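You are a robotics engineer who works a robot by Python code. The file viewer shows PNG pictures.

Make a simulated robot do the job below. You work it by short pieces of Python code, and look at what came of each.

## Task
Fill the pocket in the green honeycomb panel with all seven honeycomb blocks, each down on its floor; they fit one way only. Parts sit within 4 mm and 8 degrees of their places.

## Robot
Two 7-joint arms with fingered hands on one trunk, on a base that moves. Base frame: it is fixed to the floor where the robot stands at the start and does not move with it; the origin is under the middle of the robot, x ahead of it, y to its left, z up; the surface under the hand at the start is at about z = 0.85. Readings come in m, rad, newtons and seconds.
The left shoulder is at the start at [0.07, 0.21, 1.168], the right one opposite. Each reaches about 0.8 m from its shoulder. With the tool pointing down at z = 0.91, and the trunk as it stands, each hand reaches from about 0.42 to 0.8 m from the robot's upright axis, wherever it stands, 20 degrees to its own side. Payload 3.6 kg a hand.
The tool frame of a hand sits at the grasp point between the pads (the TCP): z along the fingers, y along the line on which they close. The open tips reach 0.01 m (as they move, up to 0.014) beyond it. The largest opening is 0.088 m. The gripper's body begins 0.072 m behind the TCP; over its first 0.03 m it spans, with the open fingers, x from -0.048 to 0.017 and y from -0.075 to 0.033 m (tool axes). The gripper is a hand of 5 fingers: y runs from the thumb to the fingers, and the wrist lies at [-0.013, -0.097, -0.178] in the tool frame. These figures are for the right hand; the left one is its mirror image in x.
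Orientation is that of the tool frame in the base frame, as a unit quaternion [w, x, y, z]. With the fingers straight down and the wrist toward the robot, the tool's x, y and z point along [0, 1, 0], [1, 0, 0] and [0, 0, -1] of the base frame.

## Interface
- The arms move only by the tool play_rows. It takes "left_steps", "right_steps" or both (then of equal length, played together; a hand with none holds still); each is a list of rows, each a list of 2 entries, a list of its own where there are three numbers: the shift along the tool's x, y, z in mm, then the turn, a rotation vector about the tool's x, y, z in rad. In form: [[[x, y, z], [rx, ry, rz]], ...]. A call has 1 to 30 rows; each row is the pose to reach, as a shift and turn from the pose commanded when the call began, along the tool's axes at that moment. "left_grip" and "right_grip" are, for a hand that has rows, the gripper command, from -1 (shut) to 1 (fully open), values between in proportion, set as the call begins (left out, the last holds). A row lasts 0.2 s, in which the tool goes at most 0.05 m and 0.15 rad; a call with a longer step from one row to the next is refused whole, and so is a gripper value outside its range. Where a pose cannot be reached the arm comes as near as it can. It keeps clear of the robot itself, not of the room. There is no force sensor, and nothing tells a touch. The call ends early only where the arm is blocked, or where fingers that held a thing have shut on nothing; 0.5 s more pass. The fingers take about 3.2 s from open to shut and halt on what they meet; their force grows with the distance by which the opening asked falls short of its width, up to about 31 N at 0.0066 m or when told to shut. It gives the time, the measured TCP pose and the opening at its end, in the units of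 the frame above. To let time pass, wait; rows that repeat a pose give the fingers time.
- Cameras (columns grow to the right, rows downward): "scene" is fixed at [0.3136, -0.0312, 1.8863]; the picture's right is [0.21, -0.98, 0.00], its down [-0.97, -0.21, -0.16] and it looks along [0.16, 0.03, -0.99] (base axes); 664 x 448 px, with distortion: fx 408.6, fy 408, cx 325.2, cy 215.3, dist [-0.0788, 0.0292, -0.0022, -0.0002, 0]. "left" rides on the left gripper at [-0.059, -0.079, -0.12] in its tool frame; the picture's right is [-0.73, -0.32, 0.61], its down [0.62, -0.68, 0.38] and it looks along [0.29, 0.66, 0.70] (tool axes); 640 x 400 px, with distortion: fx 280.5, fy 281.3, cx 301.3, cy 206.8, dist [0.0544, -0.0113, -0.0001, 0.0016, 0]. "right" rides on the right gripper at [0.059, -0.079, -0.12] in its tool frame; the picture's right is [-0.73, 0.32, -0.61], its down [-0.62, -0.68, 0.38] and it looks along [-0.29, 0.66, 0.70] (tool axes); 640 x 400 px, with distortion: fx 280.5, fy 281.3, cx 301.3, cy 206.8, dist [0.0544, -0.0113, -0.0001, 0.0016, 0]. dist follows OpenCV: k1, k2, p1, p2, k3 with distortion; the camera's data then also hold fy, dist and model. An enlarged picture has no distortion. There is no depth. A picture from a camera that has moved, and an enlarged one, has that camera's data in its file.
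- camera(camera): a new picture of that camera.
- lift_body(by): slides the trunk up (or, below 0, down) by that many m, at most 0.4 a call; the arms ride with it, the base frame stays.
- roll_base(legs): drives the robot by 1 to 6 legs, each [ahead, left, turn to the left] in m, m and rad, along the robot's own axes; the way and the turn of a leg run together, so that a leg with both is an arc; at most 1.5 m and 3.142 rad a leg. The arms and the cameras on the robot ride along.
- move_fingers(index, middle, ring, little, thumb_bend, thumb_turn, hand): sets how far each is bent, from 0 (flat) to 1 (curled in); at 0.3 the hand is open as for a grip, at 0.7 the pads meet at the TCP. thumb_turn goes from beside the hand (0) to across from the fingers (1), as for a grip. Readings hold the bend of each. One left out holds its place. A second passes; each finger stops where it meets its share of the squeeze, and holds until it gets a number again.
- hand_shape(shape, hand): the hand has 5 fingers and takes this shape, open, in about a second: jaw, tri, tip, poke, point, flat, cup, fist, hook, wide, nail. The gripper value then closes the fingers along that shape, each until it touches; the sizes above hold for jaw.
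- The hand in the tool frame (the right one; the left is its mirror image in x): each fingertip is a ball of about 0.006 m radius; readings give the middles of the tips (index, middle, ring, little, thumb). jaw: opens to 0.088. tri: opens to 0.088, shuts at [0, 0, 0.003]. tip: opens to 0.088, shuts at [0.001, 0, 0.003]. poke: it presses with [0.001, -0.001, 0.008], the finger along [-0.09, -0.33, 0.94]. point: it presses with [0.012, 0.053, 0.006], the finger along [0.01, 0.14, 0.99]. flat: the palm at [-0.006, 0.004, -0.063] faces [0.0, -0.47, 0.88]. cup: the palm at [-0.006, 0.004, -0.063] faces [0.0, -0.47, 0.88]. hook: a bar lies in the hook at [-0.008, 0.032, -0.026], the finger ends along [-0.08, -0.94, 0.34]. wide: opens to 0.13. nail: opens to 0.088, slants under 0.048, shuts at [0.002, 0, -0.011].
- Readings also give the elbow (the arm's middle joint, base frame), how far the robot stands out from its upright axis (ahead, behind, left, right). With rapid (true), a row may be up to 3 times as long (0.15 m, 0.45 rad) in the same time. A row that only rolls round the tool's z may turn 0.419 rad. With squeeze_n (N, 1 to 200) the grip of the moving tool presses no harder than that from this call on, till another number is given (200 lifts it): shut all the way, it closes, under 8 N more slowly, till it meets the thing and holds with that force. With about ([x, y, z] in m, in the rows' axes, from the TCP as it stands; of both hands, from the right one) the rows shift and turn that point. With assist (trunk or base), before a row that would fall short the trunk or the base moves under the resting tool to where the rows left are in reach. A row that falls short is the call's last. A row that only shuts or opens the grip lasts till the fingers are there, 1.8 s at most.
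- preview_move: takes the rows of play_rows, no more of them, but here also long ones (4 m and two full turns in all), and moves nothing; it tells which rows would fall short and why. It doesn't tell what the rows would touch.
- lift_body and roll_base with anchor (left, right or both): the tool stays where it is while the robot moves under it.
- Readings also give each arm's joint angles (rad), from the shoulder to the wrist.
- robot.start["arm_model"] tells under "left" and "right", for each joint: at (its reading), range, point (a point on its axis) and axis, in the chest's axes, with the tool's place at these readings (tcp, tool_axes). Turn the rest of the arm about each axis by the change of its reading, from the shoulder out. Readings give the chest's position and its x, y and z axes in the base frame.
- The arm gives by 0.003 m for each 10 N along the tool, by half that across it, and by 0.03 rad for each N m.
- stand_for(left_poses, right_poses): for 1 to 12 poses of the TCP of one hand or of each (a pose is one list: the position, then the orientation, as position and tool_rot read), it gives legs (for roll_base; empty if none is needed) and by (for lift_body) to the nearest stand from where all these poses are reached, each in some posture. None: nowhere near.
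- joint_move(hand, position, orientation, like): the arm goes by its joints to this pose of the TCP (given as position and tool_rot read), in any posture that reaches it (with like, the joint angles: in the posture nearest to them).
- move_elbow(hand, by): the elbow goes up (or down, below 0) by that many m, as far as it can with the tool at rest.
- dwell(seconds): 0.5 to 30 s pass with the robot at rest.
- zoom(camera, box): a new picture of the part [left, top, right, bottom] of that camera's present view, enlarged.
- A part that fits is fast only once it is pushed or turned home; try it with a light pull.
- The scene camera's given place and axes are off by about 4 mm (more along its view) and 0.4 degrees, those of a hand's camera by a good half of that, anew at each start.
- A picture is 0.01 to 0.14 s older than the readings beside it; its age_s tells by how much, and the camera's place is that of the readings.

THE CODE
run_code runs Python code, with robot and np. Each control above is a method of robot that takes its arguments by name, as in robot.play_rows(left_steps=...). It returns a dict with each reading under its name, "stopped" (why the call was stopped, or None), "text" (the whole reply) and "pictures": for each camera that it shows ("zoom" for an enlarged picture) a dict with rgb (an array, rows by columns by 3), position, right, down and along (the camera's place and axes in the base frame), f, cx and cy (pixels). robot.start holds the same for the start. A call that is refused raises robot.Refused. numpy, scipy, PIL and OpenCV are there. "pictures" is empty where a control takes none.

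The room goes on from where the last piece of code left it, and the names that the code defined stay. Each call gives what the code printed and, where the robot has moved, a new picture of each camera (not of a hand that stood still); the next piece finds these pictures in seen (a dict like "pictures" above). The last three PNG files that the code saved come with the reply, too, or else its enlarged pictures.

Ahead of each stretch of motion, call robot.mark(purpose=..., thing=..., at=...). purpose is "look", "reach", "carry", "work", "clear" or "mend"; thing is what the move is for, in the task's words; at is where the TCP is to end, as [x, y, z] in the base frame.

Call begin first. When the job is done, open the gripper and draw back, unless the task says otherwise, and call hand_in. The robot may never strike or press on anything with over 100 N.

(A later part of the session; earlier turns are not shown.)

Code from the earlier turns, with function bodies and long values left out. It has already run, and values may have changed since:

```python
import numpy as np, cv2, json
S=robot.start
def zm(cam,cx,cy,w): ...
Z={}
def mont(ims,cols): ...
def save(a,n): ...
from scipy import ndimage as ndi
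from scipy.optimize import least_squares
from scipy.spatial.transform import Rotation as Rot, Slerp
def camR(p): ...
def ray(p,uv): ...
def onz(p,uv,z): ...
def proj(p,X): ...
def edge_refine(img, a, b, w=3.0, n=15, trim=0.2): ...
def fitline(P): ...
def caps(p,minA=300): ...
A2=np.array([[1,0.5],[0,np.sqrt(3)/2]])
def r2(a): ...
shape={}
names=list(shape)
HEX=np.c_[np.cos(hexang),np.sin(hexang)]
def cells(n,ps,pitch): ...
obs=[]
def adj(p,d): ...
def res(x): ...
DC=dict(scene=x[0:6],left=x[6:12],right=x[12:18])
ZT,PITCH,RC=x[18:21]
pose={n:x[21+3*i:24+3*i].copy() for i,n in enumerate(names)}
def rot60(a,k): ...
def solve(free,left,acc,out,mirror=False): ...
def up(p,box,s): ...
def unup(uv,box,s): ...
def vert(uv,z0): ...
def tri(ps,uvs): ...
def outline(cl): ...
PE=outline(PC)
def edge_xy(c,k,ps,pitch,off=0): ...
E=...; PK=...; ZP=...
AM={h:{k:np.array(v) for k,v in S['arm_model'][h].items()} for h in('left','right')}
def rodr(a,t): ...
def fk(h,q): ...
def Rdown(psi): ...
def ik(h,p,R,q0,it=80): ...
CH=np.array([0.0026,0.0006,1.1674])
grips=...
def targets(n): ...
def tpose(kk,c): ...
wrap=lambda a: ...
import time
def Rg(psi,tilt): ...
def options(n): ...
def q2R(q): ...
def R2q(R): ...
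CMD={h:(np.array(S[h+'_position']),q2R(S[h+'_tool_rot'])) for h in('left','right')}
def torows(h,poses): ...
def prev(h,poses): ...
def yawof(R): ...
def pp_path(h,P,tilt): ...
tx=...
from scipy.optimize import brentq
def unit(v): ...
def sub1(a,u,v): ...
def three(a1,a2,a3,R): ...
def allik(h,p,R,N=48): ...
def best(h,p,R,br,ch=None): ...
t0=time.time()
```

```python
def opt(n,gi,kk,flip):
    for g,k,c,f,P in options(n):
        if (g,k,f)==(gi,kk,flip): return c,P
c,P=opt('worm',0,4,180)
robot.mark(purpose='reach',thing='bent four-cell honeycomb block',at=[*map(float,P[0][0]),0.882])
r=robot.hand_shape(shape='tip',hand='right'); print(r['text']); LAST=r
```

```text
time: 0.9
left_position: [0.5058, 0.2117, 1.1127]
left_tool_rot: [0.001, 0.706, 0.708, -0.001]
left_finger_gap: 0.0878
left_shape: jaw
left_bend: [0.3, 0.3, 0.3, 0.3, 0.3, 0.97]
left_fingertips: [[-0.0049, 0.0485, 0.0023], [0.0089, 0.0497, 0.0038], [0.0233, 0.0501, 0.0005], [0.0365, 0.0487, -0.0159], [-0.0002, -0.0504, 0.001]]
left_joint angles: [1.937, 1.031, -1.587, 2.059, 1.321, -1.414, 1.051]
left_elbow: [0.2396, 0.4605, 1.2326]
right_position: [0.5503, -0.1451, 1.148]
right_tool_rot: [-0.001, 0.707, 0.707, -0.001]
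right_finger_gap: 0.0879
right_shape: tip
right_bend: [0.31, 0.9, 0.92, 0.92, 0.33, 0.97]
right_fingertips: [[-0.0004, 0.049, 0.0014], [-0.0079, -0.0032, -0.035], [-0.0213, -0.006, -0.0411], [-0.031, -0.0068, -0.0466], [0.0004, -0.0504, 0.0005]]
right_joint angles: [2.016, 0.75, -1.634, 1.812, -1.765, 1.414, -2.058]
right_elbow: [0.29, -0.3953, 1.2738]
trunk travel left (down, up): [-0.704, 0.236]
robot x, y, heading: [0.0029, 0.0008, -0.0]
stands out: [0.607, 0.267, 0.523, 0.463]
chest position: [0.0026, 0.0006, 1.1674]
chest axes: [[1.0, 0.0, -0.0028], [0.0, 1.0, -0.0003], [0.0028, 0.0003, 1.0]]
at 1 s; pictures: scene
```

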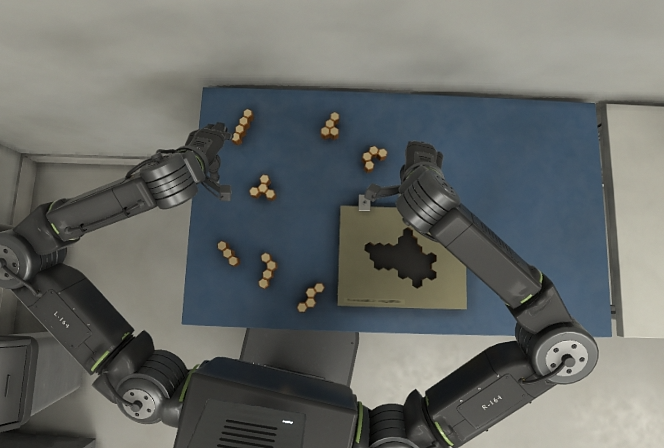

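```python
from scipy.special import comb
def cur(h): return np.array(LAST[h+'_position']),q2R(LAST[h+'_tool_rot'])
def bez(ctrl,u):
    ctrl=np.array(ctrl);n=len(ctrl)-1
    return sum(comb(n,i)*((1-u)**(n-i)*u**i)[:,None]*ctrl[i] for i in range(n+1))
def sstep(u,a=0,b=1): v=np.clip((u-a)/(b-a),0,1); return v*v*(3-2*v)
def path(h,ctrl,R1,dyaw=None,vmax=0.04,wmax=0.12,n=None,rw=(0,1),start=None):
    p0,R0=CMD[h] if start is None else start
    u=np.linspace(0,1,400);Pp=bez([p0]+list(ctrl),u)
    if dyaw is None: dyaw=wrap(yawof(R1)-yawof(R0))
    Rz=lambda a:Rot.from_rotvec([0,0,a]).as_matrix()
    rv=Rot.from_matrix((Rz(dyaw)@R0).T@R1).as_rotvec(); w=u if rw==(0,1) else sstep(u,*rw)
    cost=np.r_[0,np.cumsum(np.maximum(np.linalg.norm(np.diff(Pp,axis=0),axis=1)/vmax,np.diff(w)*np.hypot(dyaw,np.linalg.norm(rv))/wmax)+1e-9)]
    if n is None: n=max(2,int(np.ceil(cost[-1]+2)))
    v=np.minimum(1,np.minimum(np.arange(1,n+1),np.arange(n,0,-1))/3);s=np.cumsum(v)/v.sum()*cost[-1]
    uu=np.interp(s,cost,u);ww=np.interp(uu,u,w)
    return [(p,Rz(dyaw*a)@R0@Rot.from_rotvec(rv*a).as_matrix()) for p,a in zip(bez([p0]+list(ctrl),uu),ww)]
def show(h):
    p,R=cur(h);pc,Rc=CMD[h]
    print(h,'pos',p,'yaw %.2f'%np.degrees(yawof(R)),'err mm',np.round((p-pc)*1000,1),'rot err deg',np.round(np.degrees(Rot.from_matrix(R@Rc.T).as_rotvec()),2),'gap',LAST[h+'_finger_gap'])
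    print('  tips',LAST[h+'_fingertips'][0],LAST[h+'_fingertips'][4],'q',LAST[h+'_joint angles'],'elbow',LAST[h+'_elbow'],'chest',LAST['chest position'],'t',LAST['time'])
def play(paths,check=True,**kw):
    global LAST
    a={h+'_steps':torows(h,ps) for h,ps in paths.items()}
    if check:
        r=robot.preview_move(**a)
        if not r['text'].startswith('every'): print('NOT PLAYED',r['text']); raise RuntimeError('preview')
    LAST=robot.play_rows(**a,**kw)
    for h,ps in paths.items(): CMD[h]=ps[-1]; show(h)
    if LAST['stopped']: print('STOPPED',LAST['stopped'],LAST['text']); raise RuntimeError('stopped')
    return LAST
xy,y=P[0]
pth=path('right',[np.array([0.42,-0.04,1.02]),np.r_[xy,0.99],np.r_[xy,0.915]],Rdown(y));print(len(pth))
r=play({'right':pth},right_grip=-0.2)
print(r['text'][:200])
```

```text
15
right pos [0.3111 0.0995 0.9138] yaw 78.75 err mm [-1.9 -2.1 -1.2] rot err deg [ 0.23 -0.02 -0.08] gap 0.0328
  tips [-0.0004, 0.0249, 0.0036] [0.0004, -0.0245, 0.0022] q [1.73, 0.248, -1.981, 2.201, -2.206, 0.686, -2.238] elbow [0.3716, -0.259, 1.2046] chest [0.0023, 0.001, 1.17] t 5.2
time: 5.2
left_position: [0.506, 0.2135, 1.1119]
left_tool_rot: [0.001, 0.706, 0.708, -0.001]
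left_finger_gap: 0.0878
left_shape: jaw
left_bend: [0.3, 0.3, 0.3, 0.3, 0.3, 0.97]
left_fingertips: [[-0.0
at 5 s; pictures: scene, right
```

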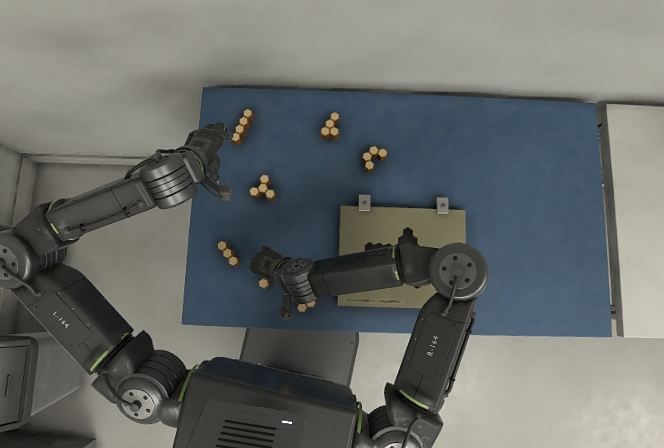

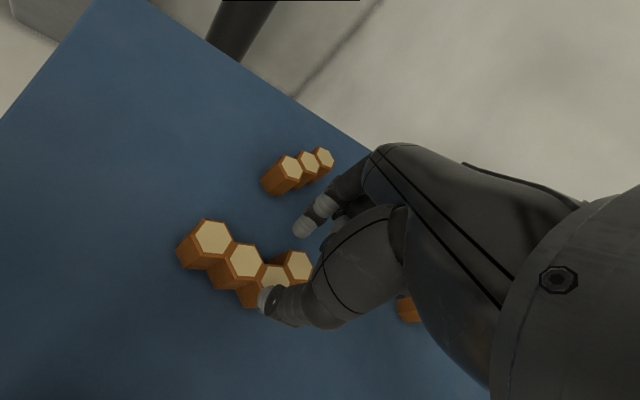

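```python
r=robot.camera(camera='right'); print(r['text']); print({a:b for a,b in r['pictures']['right'].items() if a!='rgb'})
pA=zm('right',255,255,220); pB=zm('right',297,172,110); pC=zm('right',290,262,180)
def blockmodel(n,ps,zt,H=0.032):
    segs=[]
    for c in cells(n,ps,PITCH):
        X=np.c_[c+RC*HEX@r2(ps[2]).T,np.full(6,zt)]
        segs+=[(X[k],X[(k+1)%6]) for k in range(6)]
    return segs
def draw(p,segs=(),balls=(),s=2,col=(255,0,0),img=None):
    im=cv2.resize(p['rgb'],None,fx=s,fy=s,interpolation=cv2.INTER_CUBIC) if img is None else img
    T=lambda X:np.round(((proj(p,X)+0.5)*s-0.5)*16).astype(np.int32)
    for a,b in segs:
        u=T(np.array([a,b]));cv2.line(im,tuple(map(int,u[0])),tuple(map(int,u[1])),col,1,cv2.LINE_AA,4)
    for c,rad in balls:
        d=unit(c-p['position']);e1=unit(np.cross(d,[0.3,0.2,1]));e2=np.cross(d,e1);t=np.linspace(0,2*np.pi,40)[:,None]
        cv2.polylines(im,[T(c+rad*(np.cos(t)*e1+np.sin(t)*e2))],True,(0,255,0),1,cv2.LINE_AA,4)
    return im
def tips(h):
    p,R=cur(h);return [(p+R@np.array(LAST[h+'_fingertips'][i]),0.006) for i in(0,4)]
save(draw(adj(pA,DC['right']),blockmodel('worm',pose['worm'],ZT),tips('right')),'a.png')
save(draw(adj(pB,DC['right']),blockmodel('bar3',pose['bar3'],ZT)),'b.png')
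save(draw(pC,[],tips('right')),'c.png')
def capinfo(p,z):
    for c in caps(p):
        W=onz(p,c,z); ctr=W.mean(0); r=np.linalg.norm(W-ctr,axis=1)
        ang=np.angle(np.mean(np.exp(6j*np.arctan2(W[:,1]-ctr[1],W[:,0]-ctr[0]))))/6
        print(np.round(ctr[:2]*1000,1),np.round(r.mean()*1000,2),np.round(r.std()*1000,2),round(np.degrees(ang),1))
capinfo(adj(pA,DC['right']),ZT);capinfo(adj(pB,DC['right']),ZT);print(cells('worm',pose['worm'],PITCH),cells('bar3',pose['bar3'],PITCH))
print(pA['position'],pC['position'])
```

```text
taken
{'position': array([0.2383, 0.0325, 1.0336]), 'right': array([0.7745, 0.1731, 0.6084]), 'down': array([ 0.4787, -0.7891, -0.3849]), 'along': array([ 0.4134,  0.5894, -0.694 ]), 'f': 280.5, 'cx': 301.3, 'cy': 206.8, 'fy': 281.3, 'dist': array([ 0.0544, -0.0113, -0.0001,  0.0016,  0.    ]), 'model': 'radial', 'age_s': 0.032}
[272.2 104.9] 10.79 0.02 19.0
[295.4 100.3] 10.79 0.04 18.7
[334.  113.5] 10.8 0.04 18.6
[318.1  98. ] 10.19 0.99 10.0
[338.9 225.1] 10.76 0.04 20.2
[323.8 207.1] 10.77 0.04 20.3
[308.6 189.1] 10.76 0.03 19.9
[[0.3405 0.1173]
 [0.3248 0.0993]
 [0.3013 0.1039]
 [0.2779 0.1085]] [[0.3456 0.2305]
 [0.3302 0.2122]
 [0.3148 0.1939]]
[0.2383 0.0325 1.0336] [0.2383 0.0325 1.0336]
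at 5 s; pictures: a.png, b.png, c.png
```

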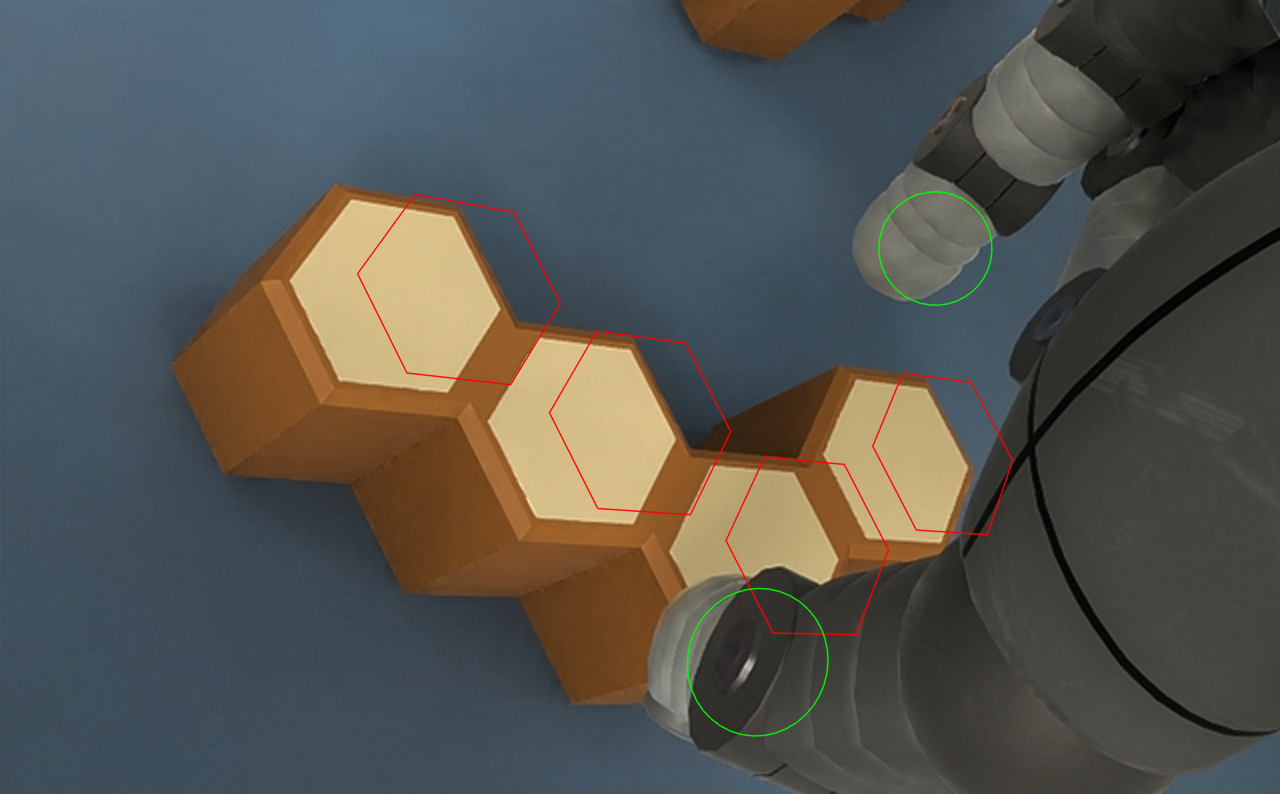

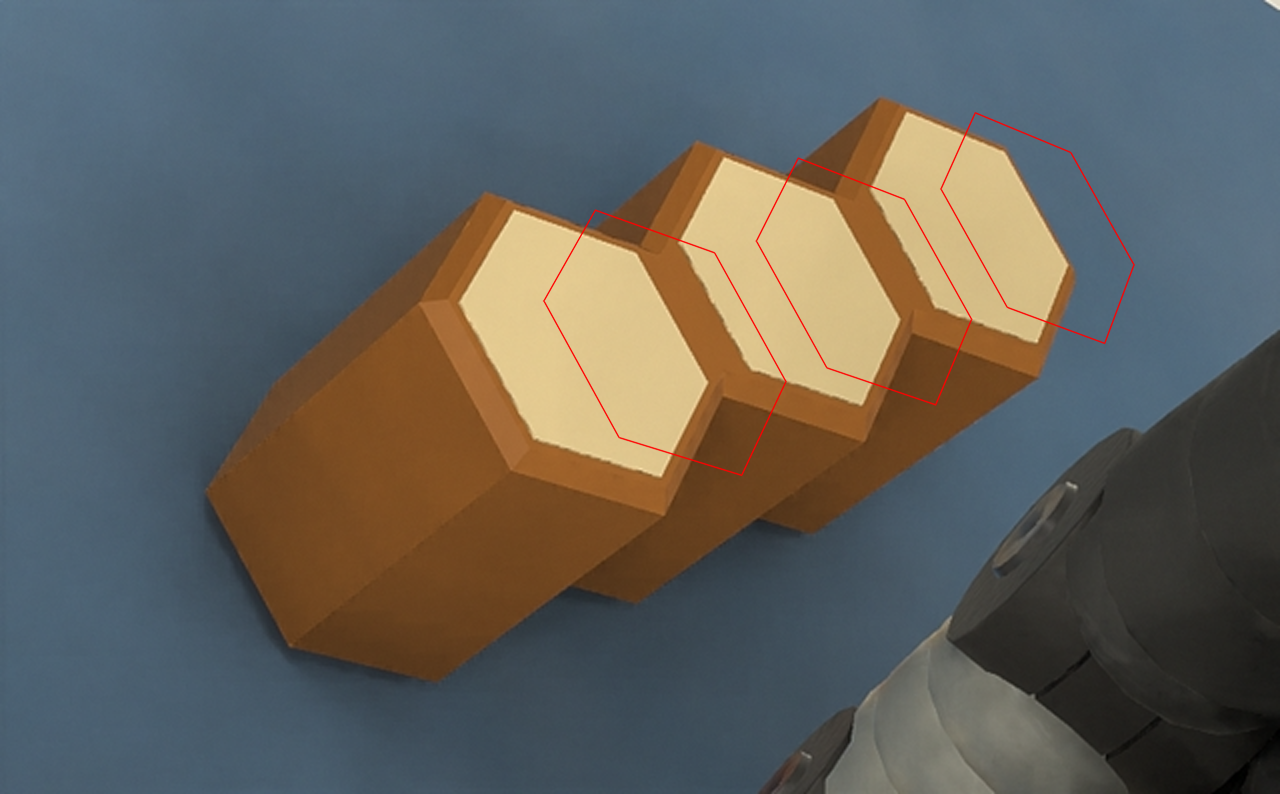

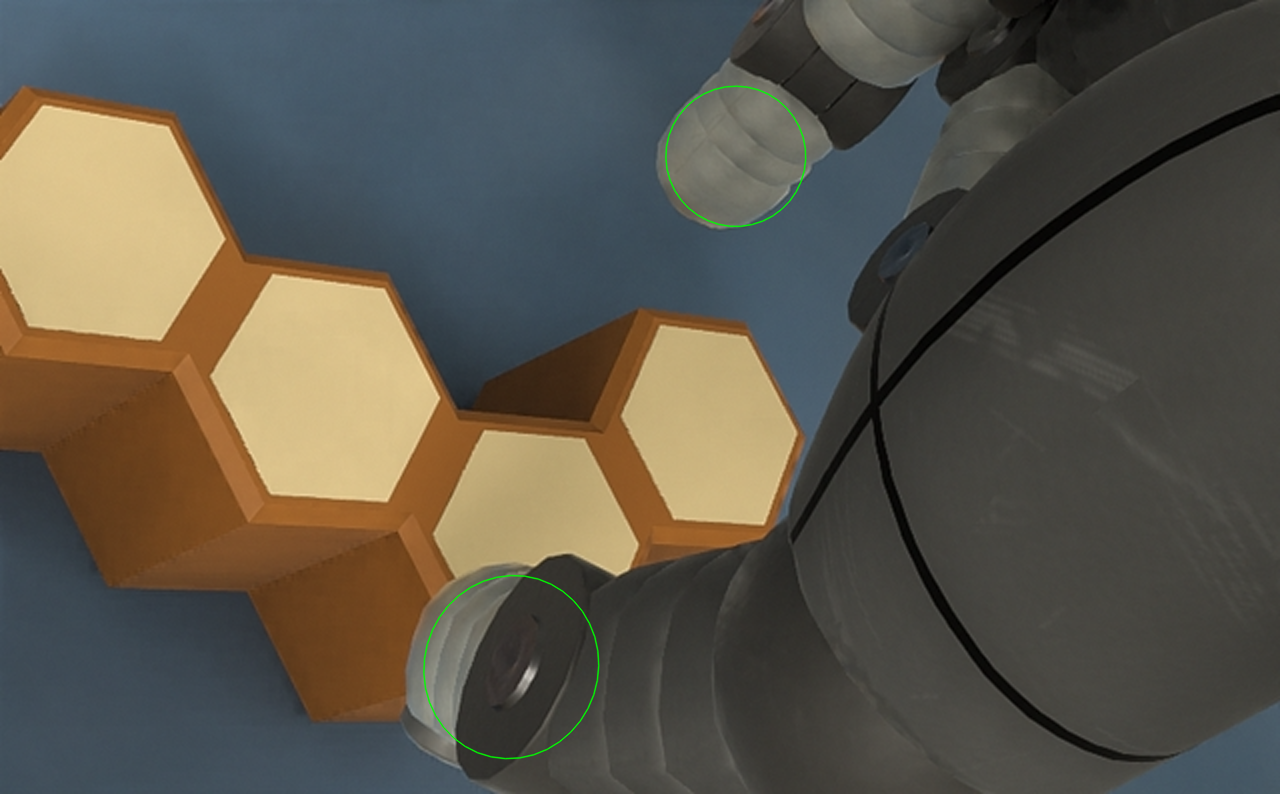

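```python
def tipobs(p,h,i=0,a0=-60,a1=60):
    # fit the round end of a fingertip; returns pixel of its centre and radius (m)
    c,_=tips(h)[i];R=cur(h)[1];d=unit(c-p['position']);L=np.linalg.norm(c-p['position'])
    e1=R@np.array([0,-0.35,0.94]);e1=unit(e1-d*(e1@d));e2=np.cross(d,e1)
    im=p['rgb'].astype(float);rr=np.arange(0.0035,0.0095,0.00004);pts=[]
    for a in np.radians(np.linspace(a0,a1,31)):
        uv=proj(p,c+rr[:,None]*(np.cos(a)*e1+np.sin(a)*e2))
        V=np.array([ndi.map_coordinates(im[...,k],[uv[:,1],uv[:,0]],order=1) for k in range(3)])
        g=np.linalg.norm(ndi.gaussian_filter1d(V,3,axis=1,order=1),axis=0);pts.append(rr[g.argmax()]*np.array([np.cos(a),np.sin(a)]))
    pts=np.array(pts)*1000
    s=least_squares(lambda q:np.linalg.norm(pts-q[:2],axis=1)-q[2],[0,0,6],loss='soft_l1',f_scale=0.1)
    print('tip fit',s.x,np.median(np.abs(s.fun)))
    return (h,p,c,proj(p,c+(s.x[0]*e1+s.x[1]*e2)/1000)[0])
TIPS=[tipobs(pC,'right',0,-80,80)]
OBS=[(cam,cam+'0',p,n,i,ks,c) for cam,p,n,i,ks,c in obs]
def addobs(cam,view,p,ns):
    for c in caps(p):
        W=onz(adj(p,DC[cam]),c,ZT); ctr=W.mean(0)[:2]; r=np.linalg.norm(W[:,:2]-ctr,axis=1)
        if r.std()>0.00015: continue
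        for n in ns:
            d=np.linalg.norm(cells(n,pose[n],PITCH)-ctr,axis=1); i=d.argmin()
            if d[i]<0.01: OBS.append((cam,view,p,n,i,[np.argmax((HEX@r2(pose[n][2]).T)@(w[:2]-ctr)) for w in W],c))
addobs('right','r1',pA,['worm']);addobs('right','r1',pB,['bar3'])
def BA(sp=0.001):
    global DC,ZT,PITCH,RC,pose,VN
    views=sorted({o[1] for o in OBS if o[0]!='scene'})
    def res(x):
        dc=dict(scene=x[0:6],left=x[6:12],right=x[12:18]); zt,pitch,rc=x[18:21]; P=x[21:42].reshape(-1,3);V=x[42:].reshape(-1,6); out=[];cache={}
        for cam,v,p,n,i,ks,c in OBS:
            ps=P[names.index(n)]; X=cells(n,ps,pitch)[i]+rc*HEX[ks]@r2(ps[2]).T
            if id(p) not in cache: cache[id(p)]=adj(p,dc[cam]+(V[views.index(v)] if cam!='scene' else 0))
            out.append(((proj(cache[id(p)],np.c_[X,np.full(6,zt)])-c)/0.3).ravel())
        for h,p,c,uv in TIPS: out.append((proj(adj(p,dc[h]),c)[0]-uv)/p['f']*0.17/0.0005)
        out+= [x[0:3]/np.array([.003,.003,.005]),x[3:6]/0.005,x[6:9]/0.0015,x[9:12]/0.003,x[12:15]/0.0015,x[15:18]/0.003,(V[:,:3]/0.0007).ravel(),(V[:,3:]/0.0015).ravel(),[(pitch-0.024)/sp]]
        return np.concatenate(out)
    x0=np.r_[DC['scene'],DC['left'],DC['right'],ZT,PITCH,RC,np.concatenate([pose[n] for n in names]),np.zeros(6*len(views))]
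    sol=least_squares(res,x0,x_scale=0.001,max_nfev=8); x=sol.x; sd=np.sqrt(np.diag(np.linalg.inv(sol.jac.T@sol.jac)))
    print(np.sqrt(np.mean(sol.fun**2))); print(x[:18].reshape(3,6)); print(x[18:21]*1000,sd[18:24]*1000);print(views);print(x[42:].reshape(-1,6))
    DC=dict(scene=x[0:6],left=x[6:12],right=x[12:18]); ZT,PITCH,RC=x[18:21]
    pose={n:x[21+3*i:24+3*i].copy() for i,n in enumerate(names)}
    for n in names: print(n,pose[n][:2],np.degrees(pose[n][2]))
BA()
capinfo(adj(pA,DC['right']),ZT);print(cells('worm',pose['worm'],PITCH))
```

```text
tip fit [1.0774 0.3225 5.7254] 0.027249329684720713
0.5670247722721764
[[ 0.0071  0.0019 -0.0088  0.0016  0.0011 -0.0055]
 [ 0.0006 -0.0007  0.0007 -0.0002  0.0007  0.0009]
 [ 0.001  -0.0006 -0.0006 -0.0017 -0.0007 -0.0024]]
[881.3867  24.0837  11.0042] [1.3042 0.0702 0.0323 1.4636 1.1291 1.8873]
['left0', 'r1', 'right0']
[[ 0.0001 -0.0002  0.0002 -0.0001  0.0002  0.0002]
 [ 0.0003  0.0001  0.0005  0.0004  0.      0.0003]
 [-0.0004  0.0002 -0.0006 -0.0012 -0.0004 -0.0008]]
bar4 [0.6982 0.2536] 168.40872162659616
pistol [0.7381 0.0269] 160.5232072847553
arch [ 0.667  -0.1152] 86.19672681239287
prop [0.5097 0.1651] 3.7177873765053877
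bar3 [0.3446 0.2306] -129.9747232953427
worm [0.3396 0.1164] -131.10200324432392
wave [ 0.2958 -0.0292] 132.07789269558748
[276.  107.3] 11.03 0.02 19.0
[299.7 102.7] 11.03 0.04 18.8
[339.2 116.2] 11.04 0.05 18.6
[322.9 100.3] 10.42 1.01 10.0
[[0.3396 0.1164]
 [0.3237 0.0983]
 [0.3001 0.1029]
 [0.2765 0.1075]]
at 5 s; pictures: none, as the robot has not moved
```

```python
BA(sp=0.00002)
def fit2d(h,ps_,n):
    # block pose in the frame of this view (flat on table), from whole caps
    O=[]
    for p in ps_:
        q=adj(p,DC[h])
        for c in caps(p):
            W=onz(q,c,ZT); ctr=W.mean(0)[:2]; r=np.linalg.norm(W[:,:2]-ctr,axis=1)
            d=np.linalg.norm(cells(n,pose[n],PITCH)-ctr,axis=1); i=d.argmin()
            if r.std()<0.00015 and d[i]<0.01: O.append((q,i,[np.argmax((HEX@r2(pose[n][2]).T)@(w[:2]-ctr)) for w in W],c))
    f=lambda x:np.concatenate([(proj(q,np.c_[cells(n,x,PITCH)[i]+RC*HEX[ks]@r2(x[2]).T,np.full(6,x[3])])-c).ravel() for q,i,ks,c in O])
    s=least_squares(f,np.r_[pose[n],ZT],x_scale=0.001);print(n,len(O),'caps; shift',np.round((s.x-np.r_[pose[n],ZT])*[1000,1000,57.3,1000],2),'rms',s.fun.std())
    return s.x
bp=fit2d('right',[pA],'worm')
def gripat(n,gi,bp,flip):
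    gc,ga,gw=grips[n][gi];return bp[:2]+r2(bp[2])@A2@np.array(gc)*PITCH,wrap(bp[2]+np.radians(ga+flip))
xy,y=gripat('worm',0,bp,180)
def sync(h): CMD[h]=(cur(h)[0],CMD[h][1])
sync('right');print(xy,np.degrees(y))
play({'right':path('right',[np.r_[xy,0.90],np.r_[xy,bp[3]-0.0025]],Rdown(y),n=4)})
pA=zm('right',280,245,260)
save(draw(adj(pA,DC['right']),blockmodel('worm',bp,bp[3]),tips('right')),'a.png');bp2=fit2d('right',[pA],'worm')
```

```text
0.5686541348479569
[[ 0.007   0.0022 -0.0068  0.0015  0.0012 -0.0057]
 [ 0.0011 -0.0008  0.0004 -0.0003  0.0006  0.0008]
 [ 0.0011 -0.0005 -0.0009 -0.0017 -0.0009 -0.0025]]
[882.4738  24.0063  10.9691] [0.8954 0.0192 0.0104 0.9086 0.8294 1.883 ]
['left0', 'r1', 'right0']
[[ 0.0002 -0.0002  0.0001 -0.0001  0.0002  0.0002]
 [ 0.0007  0.0001  0.0003  0.0005  0.0002  0.0003]
 [-0.0007  0.0003 -0.0006 -0.0013 -0.0006 -0.0009]]
bar4 [0.6969 0.2527] 168.41772714978154
pistol [0.7367 0.0267] 160.53122384673634
arch [ 0.6659 -0.115 ] 86.20582892113798
prop [0.509  0.1645] 3.7273638078585716
bar3 [0.3444 0.2298] -129.96542745533225
worm [0.3394 0.1159] -131.09243509636963
wave [ 0.2958 -0.0292] 132.087201536481
worm 3 caps; shift [-0.76 -0.31  0.01 -0.12] rms 0.20452035531756424
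[0.3111 0.0998] 78.9181962208869
right pos [0.3118 0.1011 0.8815] yaw 78.75 err mm [0.7 1.3 1.6] rot err deg [ 0.11 -0.01 -0.17] gap 0.0328
  tips [-0.0004, 0.0249, 0.0036] [0.0004, -0.0245, 0.0022] q [1.634, 0.236, -2.018, 2.159, -2.316, 0.689, -2.225] elbow [0.3737, -0.2523, 1.1761] chest [0.0024, 0.0011, 1.17] t 6.6
worm 2 caps; shift [-0.51 -0.66  0.02 -1.04] rms 0.207046419623433
at 7 s; pictures: scene, right, a.png
```

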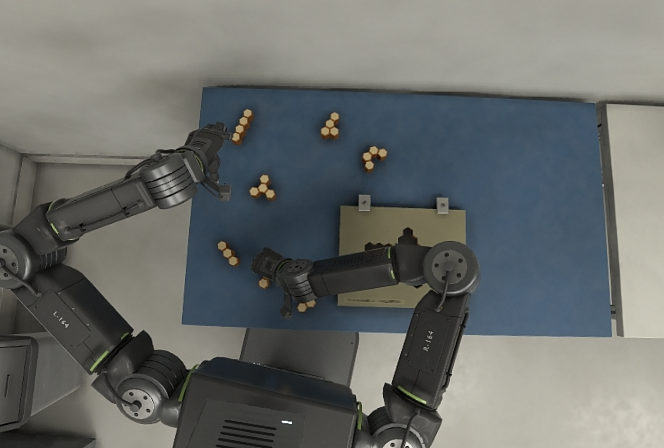

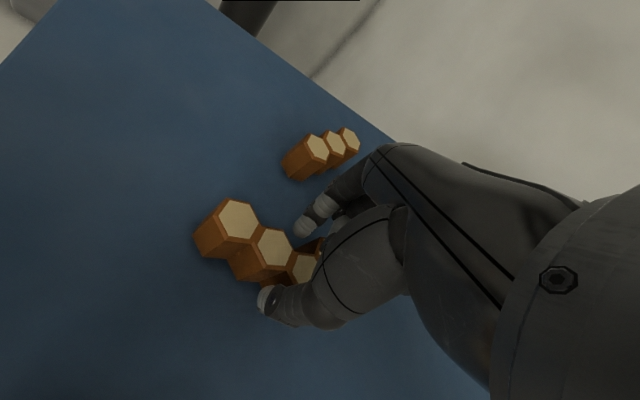

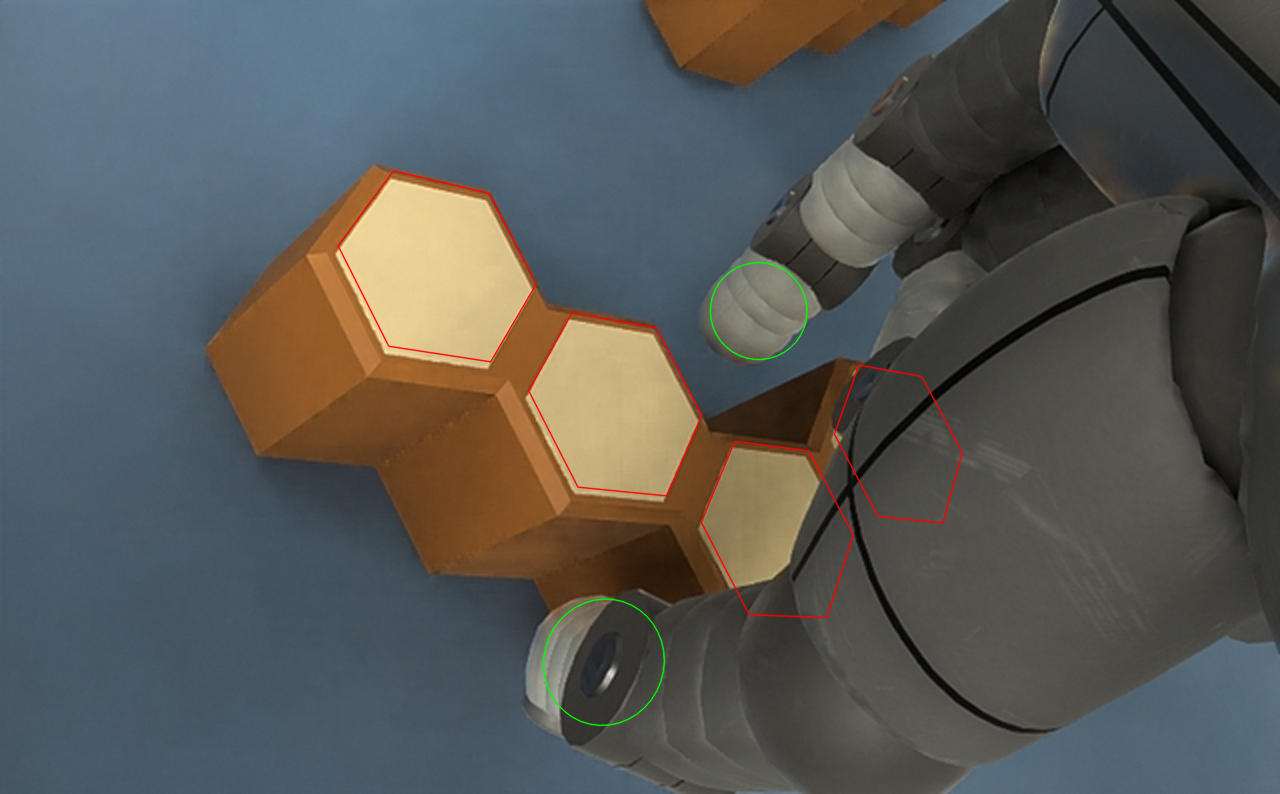

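```python
addobs('right','r2',pA,['worm'])
xy,y=gripat('worm',0,bp2,180)
sync('right');t=(np.r_[xy,bp2[3]-0.003],Rdown(y))
play({'right':[t,t]},right_grip=-1,squeeze_n=12)
def pose6(ps,z): return np.r_[ps[:2],z],Rot.from_rotvec([0,0,ps[2]]).as_matrix()
def samp(im,uv): return np.stack([ndi.map_coordinates(im[...,k],[uv[...,1],uv[...,0]],order=1,cval=-1) for k in range(3)],-1)
def capedges(n):
    E=[]
    for c in shape[n]@A2.T*PITCH:
        X=np.c_[c+RC*HEX,np.zeros(6)]
        for k in range(6):
            a,b=X[k],X[(k+1)%6];nn=unit((a+b)/2-np.r_[c,0])
            for s in np.linspace(0.15,0.85,9): E.append((a+s*(b-a),unit(b-a),nn))
    return np.array(E)
def track(qs,n,T,ws=(25,12,6,3,3),flat=False,verbose=True):
    # 6-dof fit of block caps to pictures qs (already adjusted); T=(origin,R)
    E=capedges(n);t,R=T;cm=E[:,0].mean(0)
    for w in ws:
        M=[]
        for q in qs:
            im=q['rgb'].astype(float);X=t+E[:,0]@R.T;u=proj(q,X);tg=proj(q,X+1e-4*E[:,1]@R.T)-u;nn=np.c_[-tg[:,1],tg[:,0]];nn/=np.linalg.norm(nn,axis=1)[:,None]
            nn*=np.sign(((proj(q,X+1e-4*E[:,2]@R.T)-u)*nn).sum(1))[:,None]
            o=np.arange(-w-2.5,w+2.51,0.25);V=samp(im,u[:,None]+o[None,:,None]*nn[:,None]);r,g,b=V[...,0],V[...,1],V[...,2]
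            cream=(r>90)&(g>0.8*r)&(b<0.85*r)&(b>0.4*r)&(r>g+3);org=(r>50)&(g<0.78*r)&(b<0.55*r)
            gr=-np.gradient(g,axis=1);sc=gr[:,10:-10]*(cream[:,:-20]&(org[:,18:-2]|org[:,15:-5]))
            j=(sc*np.exp(-0.5*(o[10:-10]/w)**2)).argmax(1);ok=sc[np.arange(len(j)),j]>2
            for i in np.where(ok)[0]:
                sl=slice(j[i]+4,j[i]+17);ww=np.maximum(gr[i,sl]-0.4*gr[i,sl].max(),0);M.append((q,i,u[i]+nn[i]*(ww@o[sl])/ww.sum(),nn[i]))
        if len(M)<12: print('track failed',n,len(M));return t,R
        G=[(q,np.array([m[1] for m in M if m[0] is q]),np.array([m[2] for m in M if m[0] is q]),np.array([m[3] for m in M if m[0] is q])) for q in qs]
        def mk(x):
            R2=Rot.from_rotvec(x[3:]).as_matrix()@R;return t+R@cm+x[:3]-R2@cm,R2
        def f(x):
            t2,R2=mk(x);return np.concatenate([((proj(q,t2+E[I,0]@R2.T)-U)*N).sum(1) for q,I,U,N in G if len(I)]+[x[3:5]*(1e5 if flat else 300 if w>8 else 3),[x[2]*(1e7 if flat==2 else 0)]])
        s=least_squares(f,np.zeros(6),x_scale=[1e-3]*3+[0.03]*3,loss='cauchy' if w<8 else 'soft_l1',f_scale=max(0.4,w/8));t,R=mk(s.x)
    if verbose: print(n,'pts',len(M),'med res %.2f'%np.median(np.abs(s.fun)),'centre',t+R@cm,'yaw %.2f'%np.degrees(np.arctan2(R[1,0],R[0,0])),'lean',np.round(np.degrees(R[:2,2]),2))
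    return t,R
def segs6(n,T,bottom=False):
    t,R=T;out=[]
    for c in shape[n]@A2.T*PITCH:
        X=t+np.c_[c+RC*HEX,np.zeros(6)]@R.T;out+=[(X[k],X[(k+1)%6]) for k in range(6)]
    if bottom:
        for c,k in outline(shape[n].tolist()):
            a,b,_=edge_xy(c,k,np.zeros(3),PITCH,-0.0005);out.append((t+R@np.r_[a,-0.0305],t+R@np.r_[b,-0.0305]))
    return out
qA=adj(zm('right',280,245,220),DC['right'])
T=track([qA],'worm',pose6(bp2,bp2[3]))
save(draw(qA,segs6('worm',T,True),tips('right')),'a.png')
for c,_ in tips('right'): print('tip in block',T[1].T@(c-T[0])*1000)
```

```text
right pos [0.312  0.0994 0.8774] yaw 78.75 err mm [ 0.6 -0.1 -1. ] rot err deg [ 0.11 -0.01 -0.18] gap 0.0059
  tips [0.0009, 0.0125, 0.0044] [-0.0002, -0.0126, 0.0029] q [1.625, 0.239, -2.021, 2.161, -2.328, 0.691, -2.224] elbow [0.3724, -0.2582, 1.1749] chest [0.0024, 0.001, 1.17] t 7.6
worm pts 126 med res 0.11 centre [0.3083 0.1065 0.8823] yaw -131.22 lean [-0.1  -0.18]
tip in block [ 19.5738 -15.1925  -9.3056]
tip in block [40.7651 -1.7002 -7.7697]
at 8 s; pictures: scene, right, a.png
```

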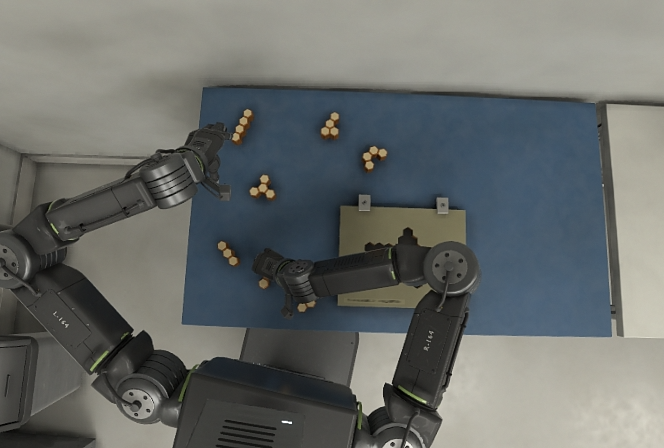

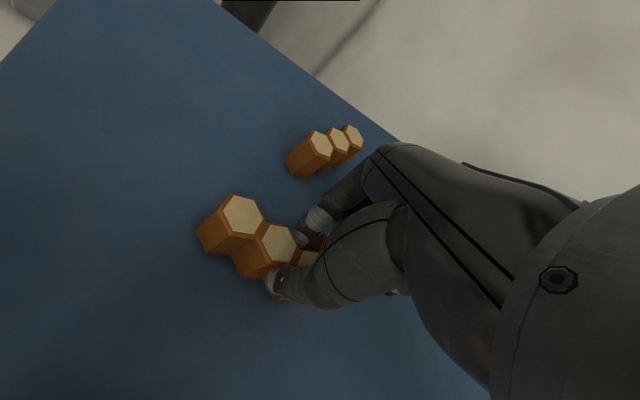

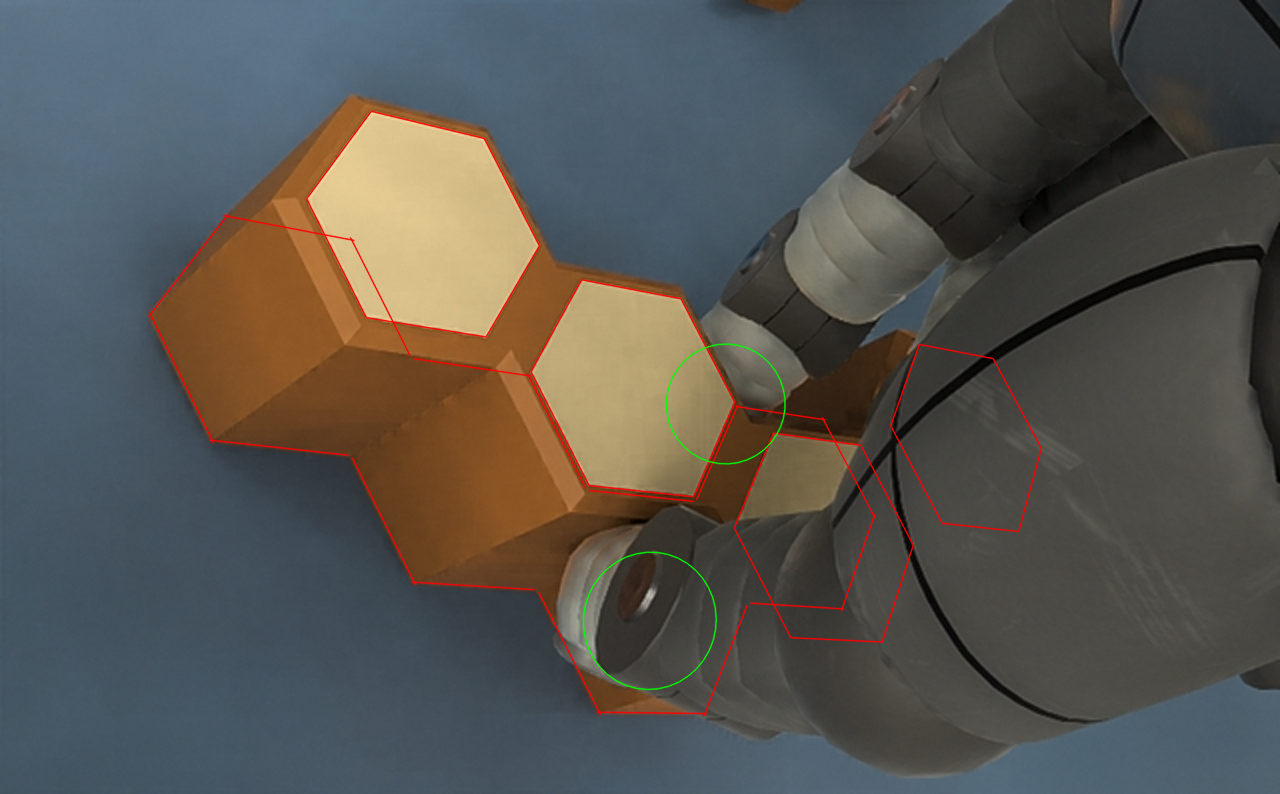

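```python
def fitpocket_scene():
    global PK,ZP
    pp=adj(Z['pocket'],DC['scene'])
    def f(q):
        return np.concatenate([(onz(pp,e,q[3])[:,:2]-edge_xy(c,k,q[:3],PITCH,q[4])[0])@edge_xy(c,k,q[:3],PITCH,q[4])[2]*1000 for (c,k),e in zip(PE,EP)])
    s=least_squares(f,np.r_[PK,ZP,0.0003],x_scale=0.001,loss='soft_l1',f_scale=0.2); PK=s.x[:3];ZP=s.x[3];print('pocket',PK[:2],np.degrees(PK[2]),ZP,s.x[4]*1000)
EP=E;fitpocket_scene()
def inhand(h,T): p,R=cur(h);return R.T@(T[0]-p),R.T@T[1]
def held(h,G): p,R=cur(h);return p+R@G[0],R@G[1]
G=inhand('right',T)
c,P=opt('worm',0,4,180);xy2,y2=P[1];p0=cur('right')[0]
robot.mark(purpose='carry',thing='bent four-cell honeycomb block',at=[*map(float,xy2),0.882])
pth=path('right',[p0+[0,0,0.07],p0+[0,0,0.08],np.r_[xy2,0.96],np.r_[xy2,0.909]],Rdown(y2),vmax=0.035,rw=(0.1,0.95));print(np.array([p for p,R in pth]))
r=play({'right':pth})
```

```text
pocket [ 0.4141 -0.2175] -79.72012522488828 0.8709716431604133 0.23922277610126613
[[ 0.3115  0.0994  0.8894]
 [ 0.3129  0.0964  0.9111]
 [ 0.3189  0.0822  0.93  ]
 [ 0.3256  0.0658  0.938 ]
 [ 0.3332  0.0472  0.9429]
 [ 0.3417  0.0266  0.9461]
 [ 0.351   0.0039  0.9479]
 [ 0.3612 -0.021   0.9486]
 [ 0.3723 -0.0483  0.9482]
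 [ 0.3846 -0.0782  0.9464]
 [ 0.397  -0.1086  0.9432]
 [ 0.4093 -0.1388  0.938 ]
 [ 0.4213 -0.1683  0.9294]
 [ 0.4285 -0.1859  0.9187]
 [ 0.4303 -0.1901  0.909 ]]
right pos [ 0.4322 -0.1909  0.9094] yaw 10.39 err mm [ 1.9 -0.8  0.4] rot err deg [ 0.09 -0.07  0.11] gap 0.0061
  tips [0.0004, 0.0114, 0.0035] [0.0017, -0.0112, 0.0027] q [1.742, 1.122, -2.091, 2.372, -2.456, 1.033, -1.775] elbow [0.2305, -0.4766, 1.1829] chest [0.0029, 0.0, 1.1691] t 12.0
at 12 s; pictures: scene, right
```

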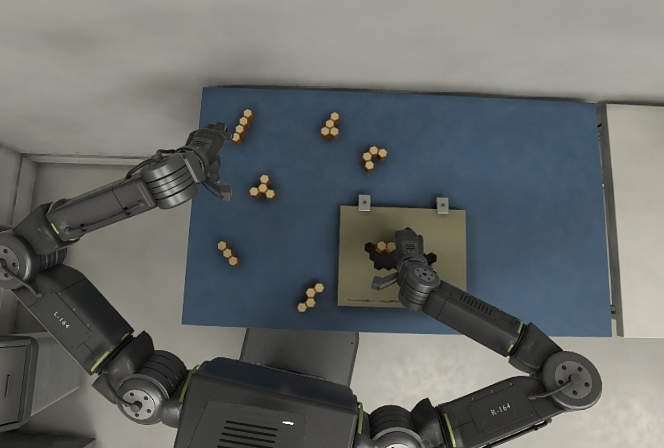

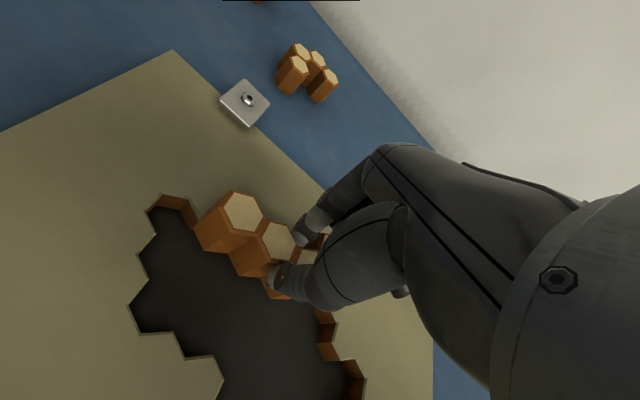

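```python
def zq(h,*a): return adj(zm(h,*a),DC[h])
qA=zq('right',280,245,220);qB=zq('right',200,290,340);qC=zq('right',175,225,110);qD=zq('right',290,340,190)
pE=zm('right',305,72,120);addobs('right','r3',pE,['arch']);fit2d('right',[pE],'arch')
T=track([qA],'worm',held('right',G))
for c_,_ in tips('right'): print('tip in block',T[1].T@(c_-T[0])*1000)
def psegs(pk,z,off):
    return [(np.r_[edge_xy(c,k,pk,PITCH,off)[0],z],np.r_[edge_xy(c,k,pk,PITCH,off)[1],z]) for c,k in PE]
save(draw(qA,segs6('worm',T,True),tips('right')),'a.png')
save(draw(qB,psegs(PK,ZP,0.0003)),'b.png')
save(draw(qC,[]),'c.png')
```

```text
arch 4 caps; shift [ 0.91 -0.12  0.12 -0.28] rms 0.41876907110605155
worm pts 132 med res 0.13 centre [ 0.4374 -0.1867  0.9139] yaw 160.65 lean [ 2.55 -1.83]
tip in block [ 20.4302 -15.742   -7.6643]
tip in block [40.7115 -5.6553 -7.8096]
at 12 s; pictures: a.png, b.png, c.png
```

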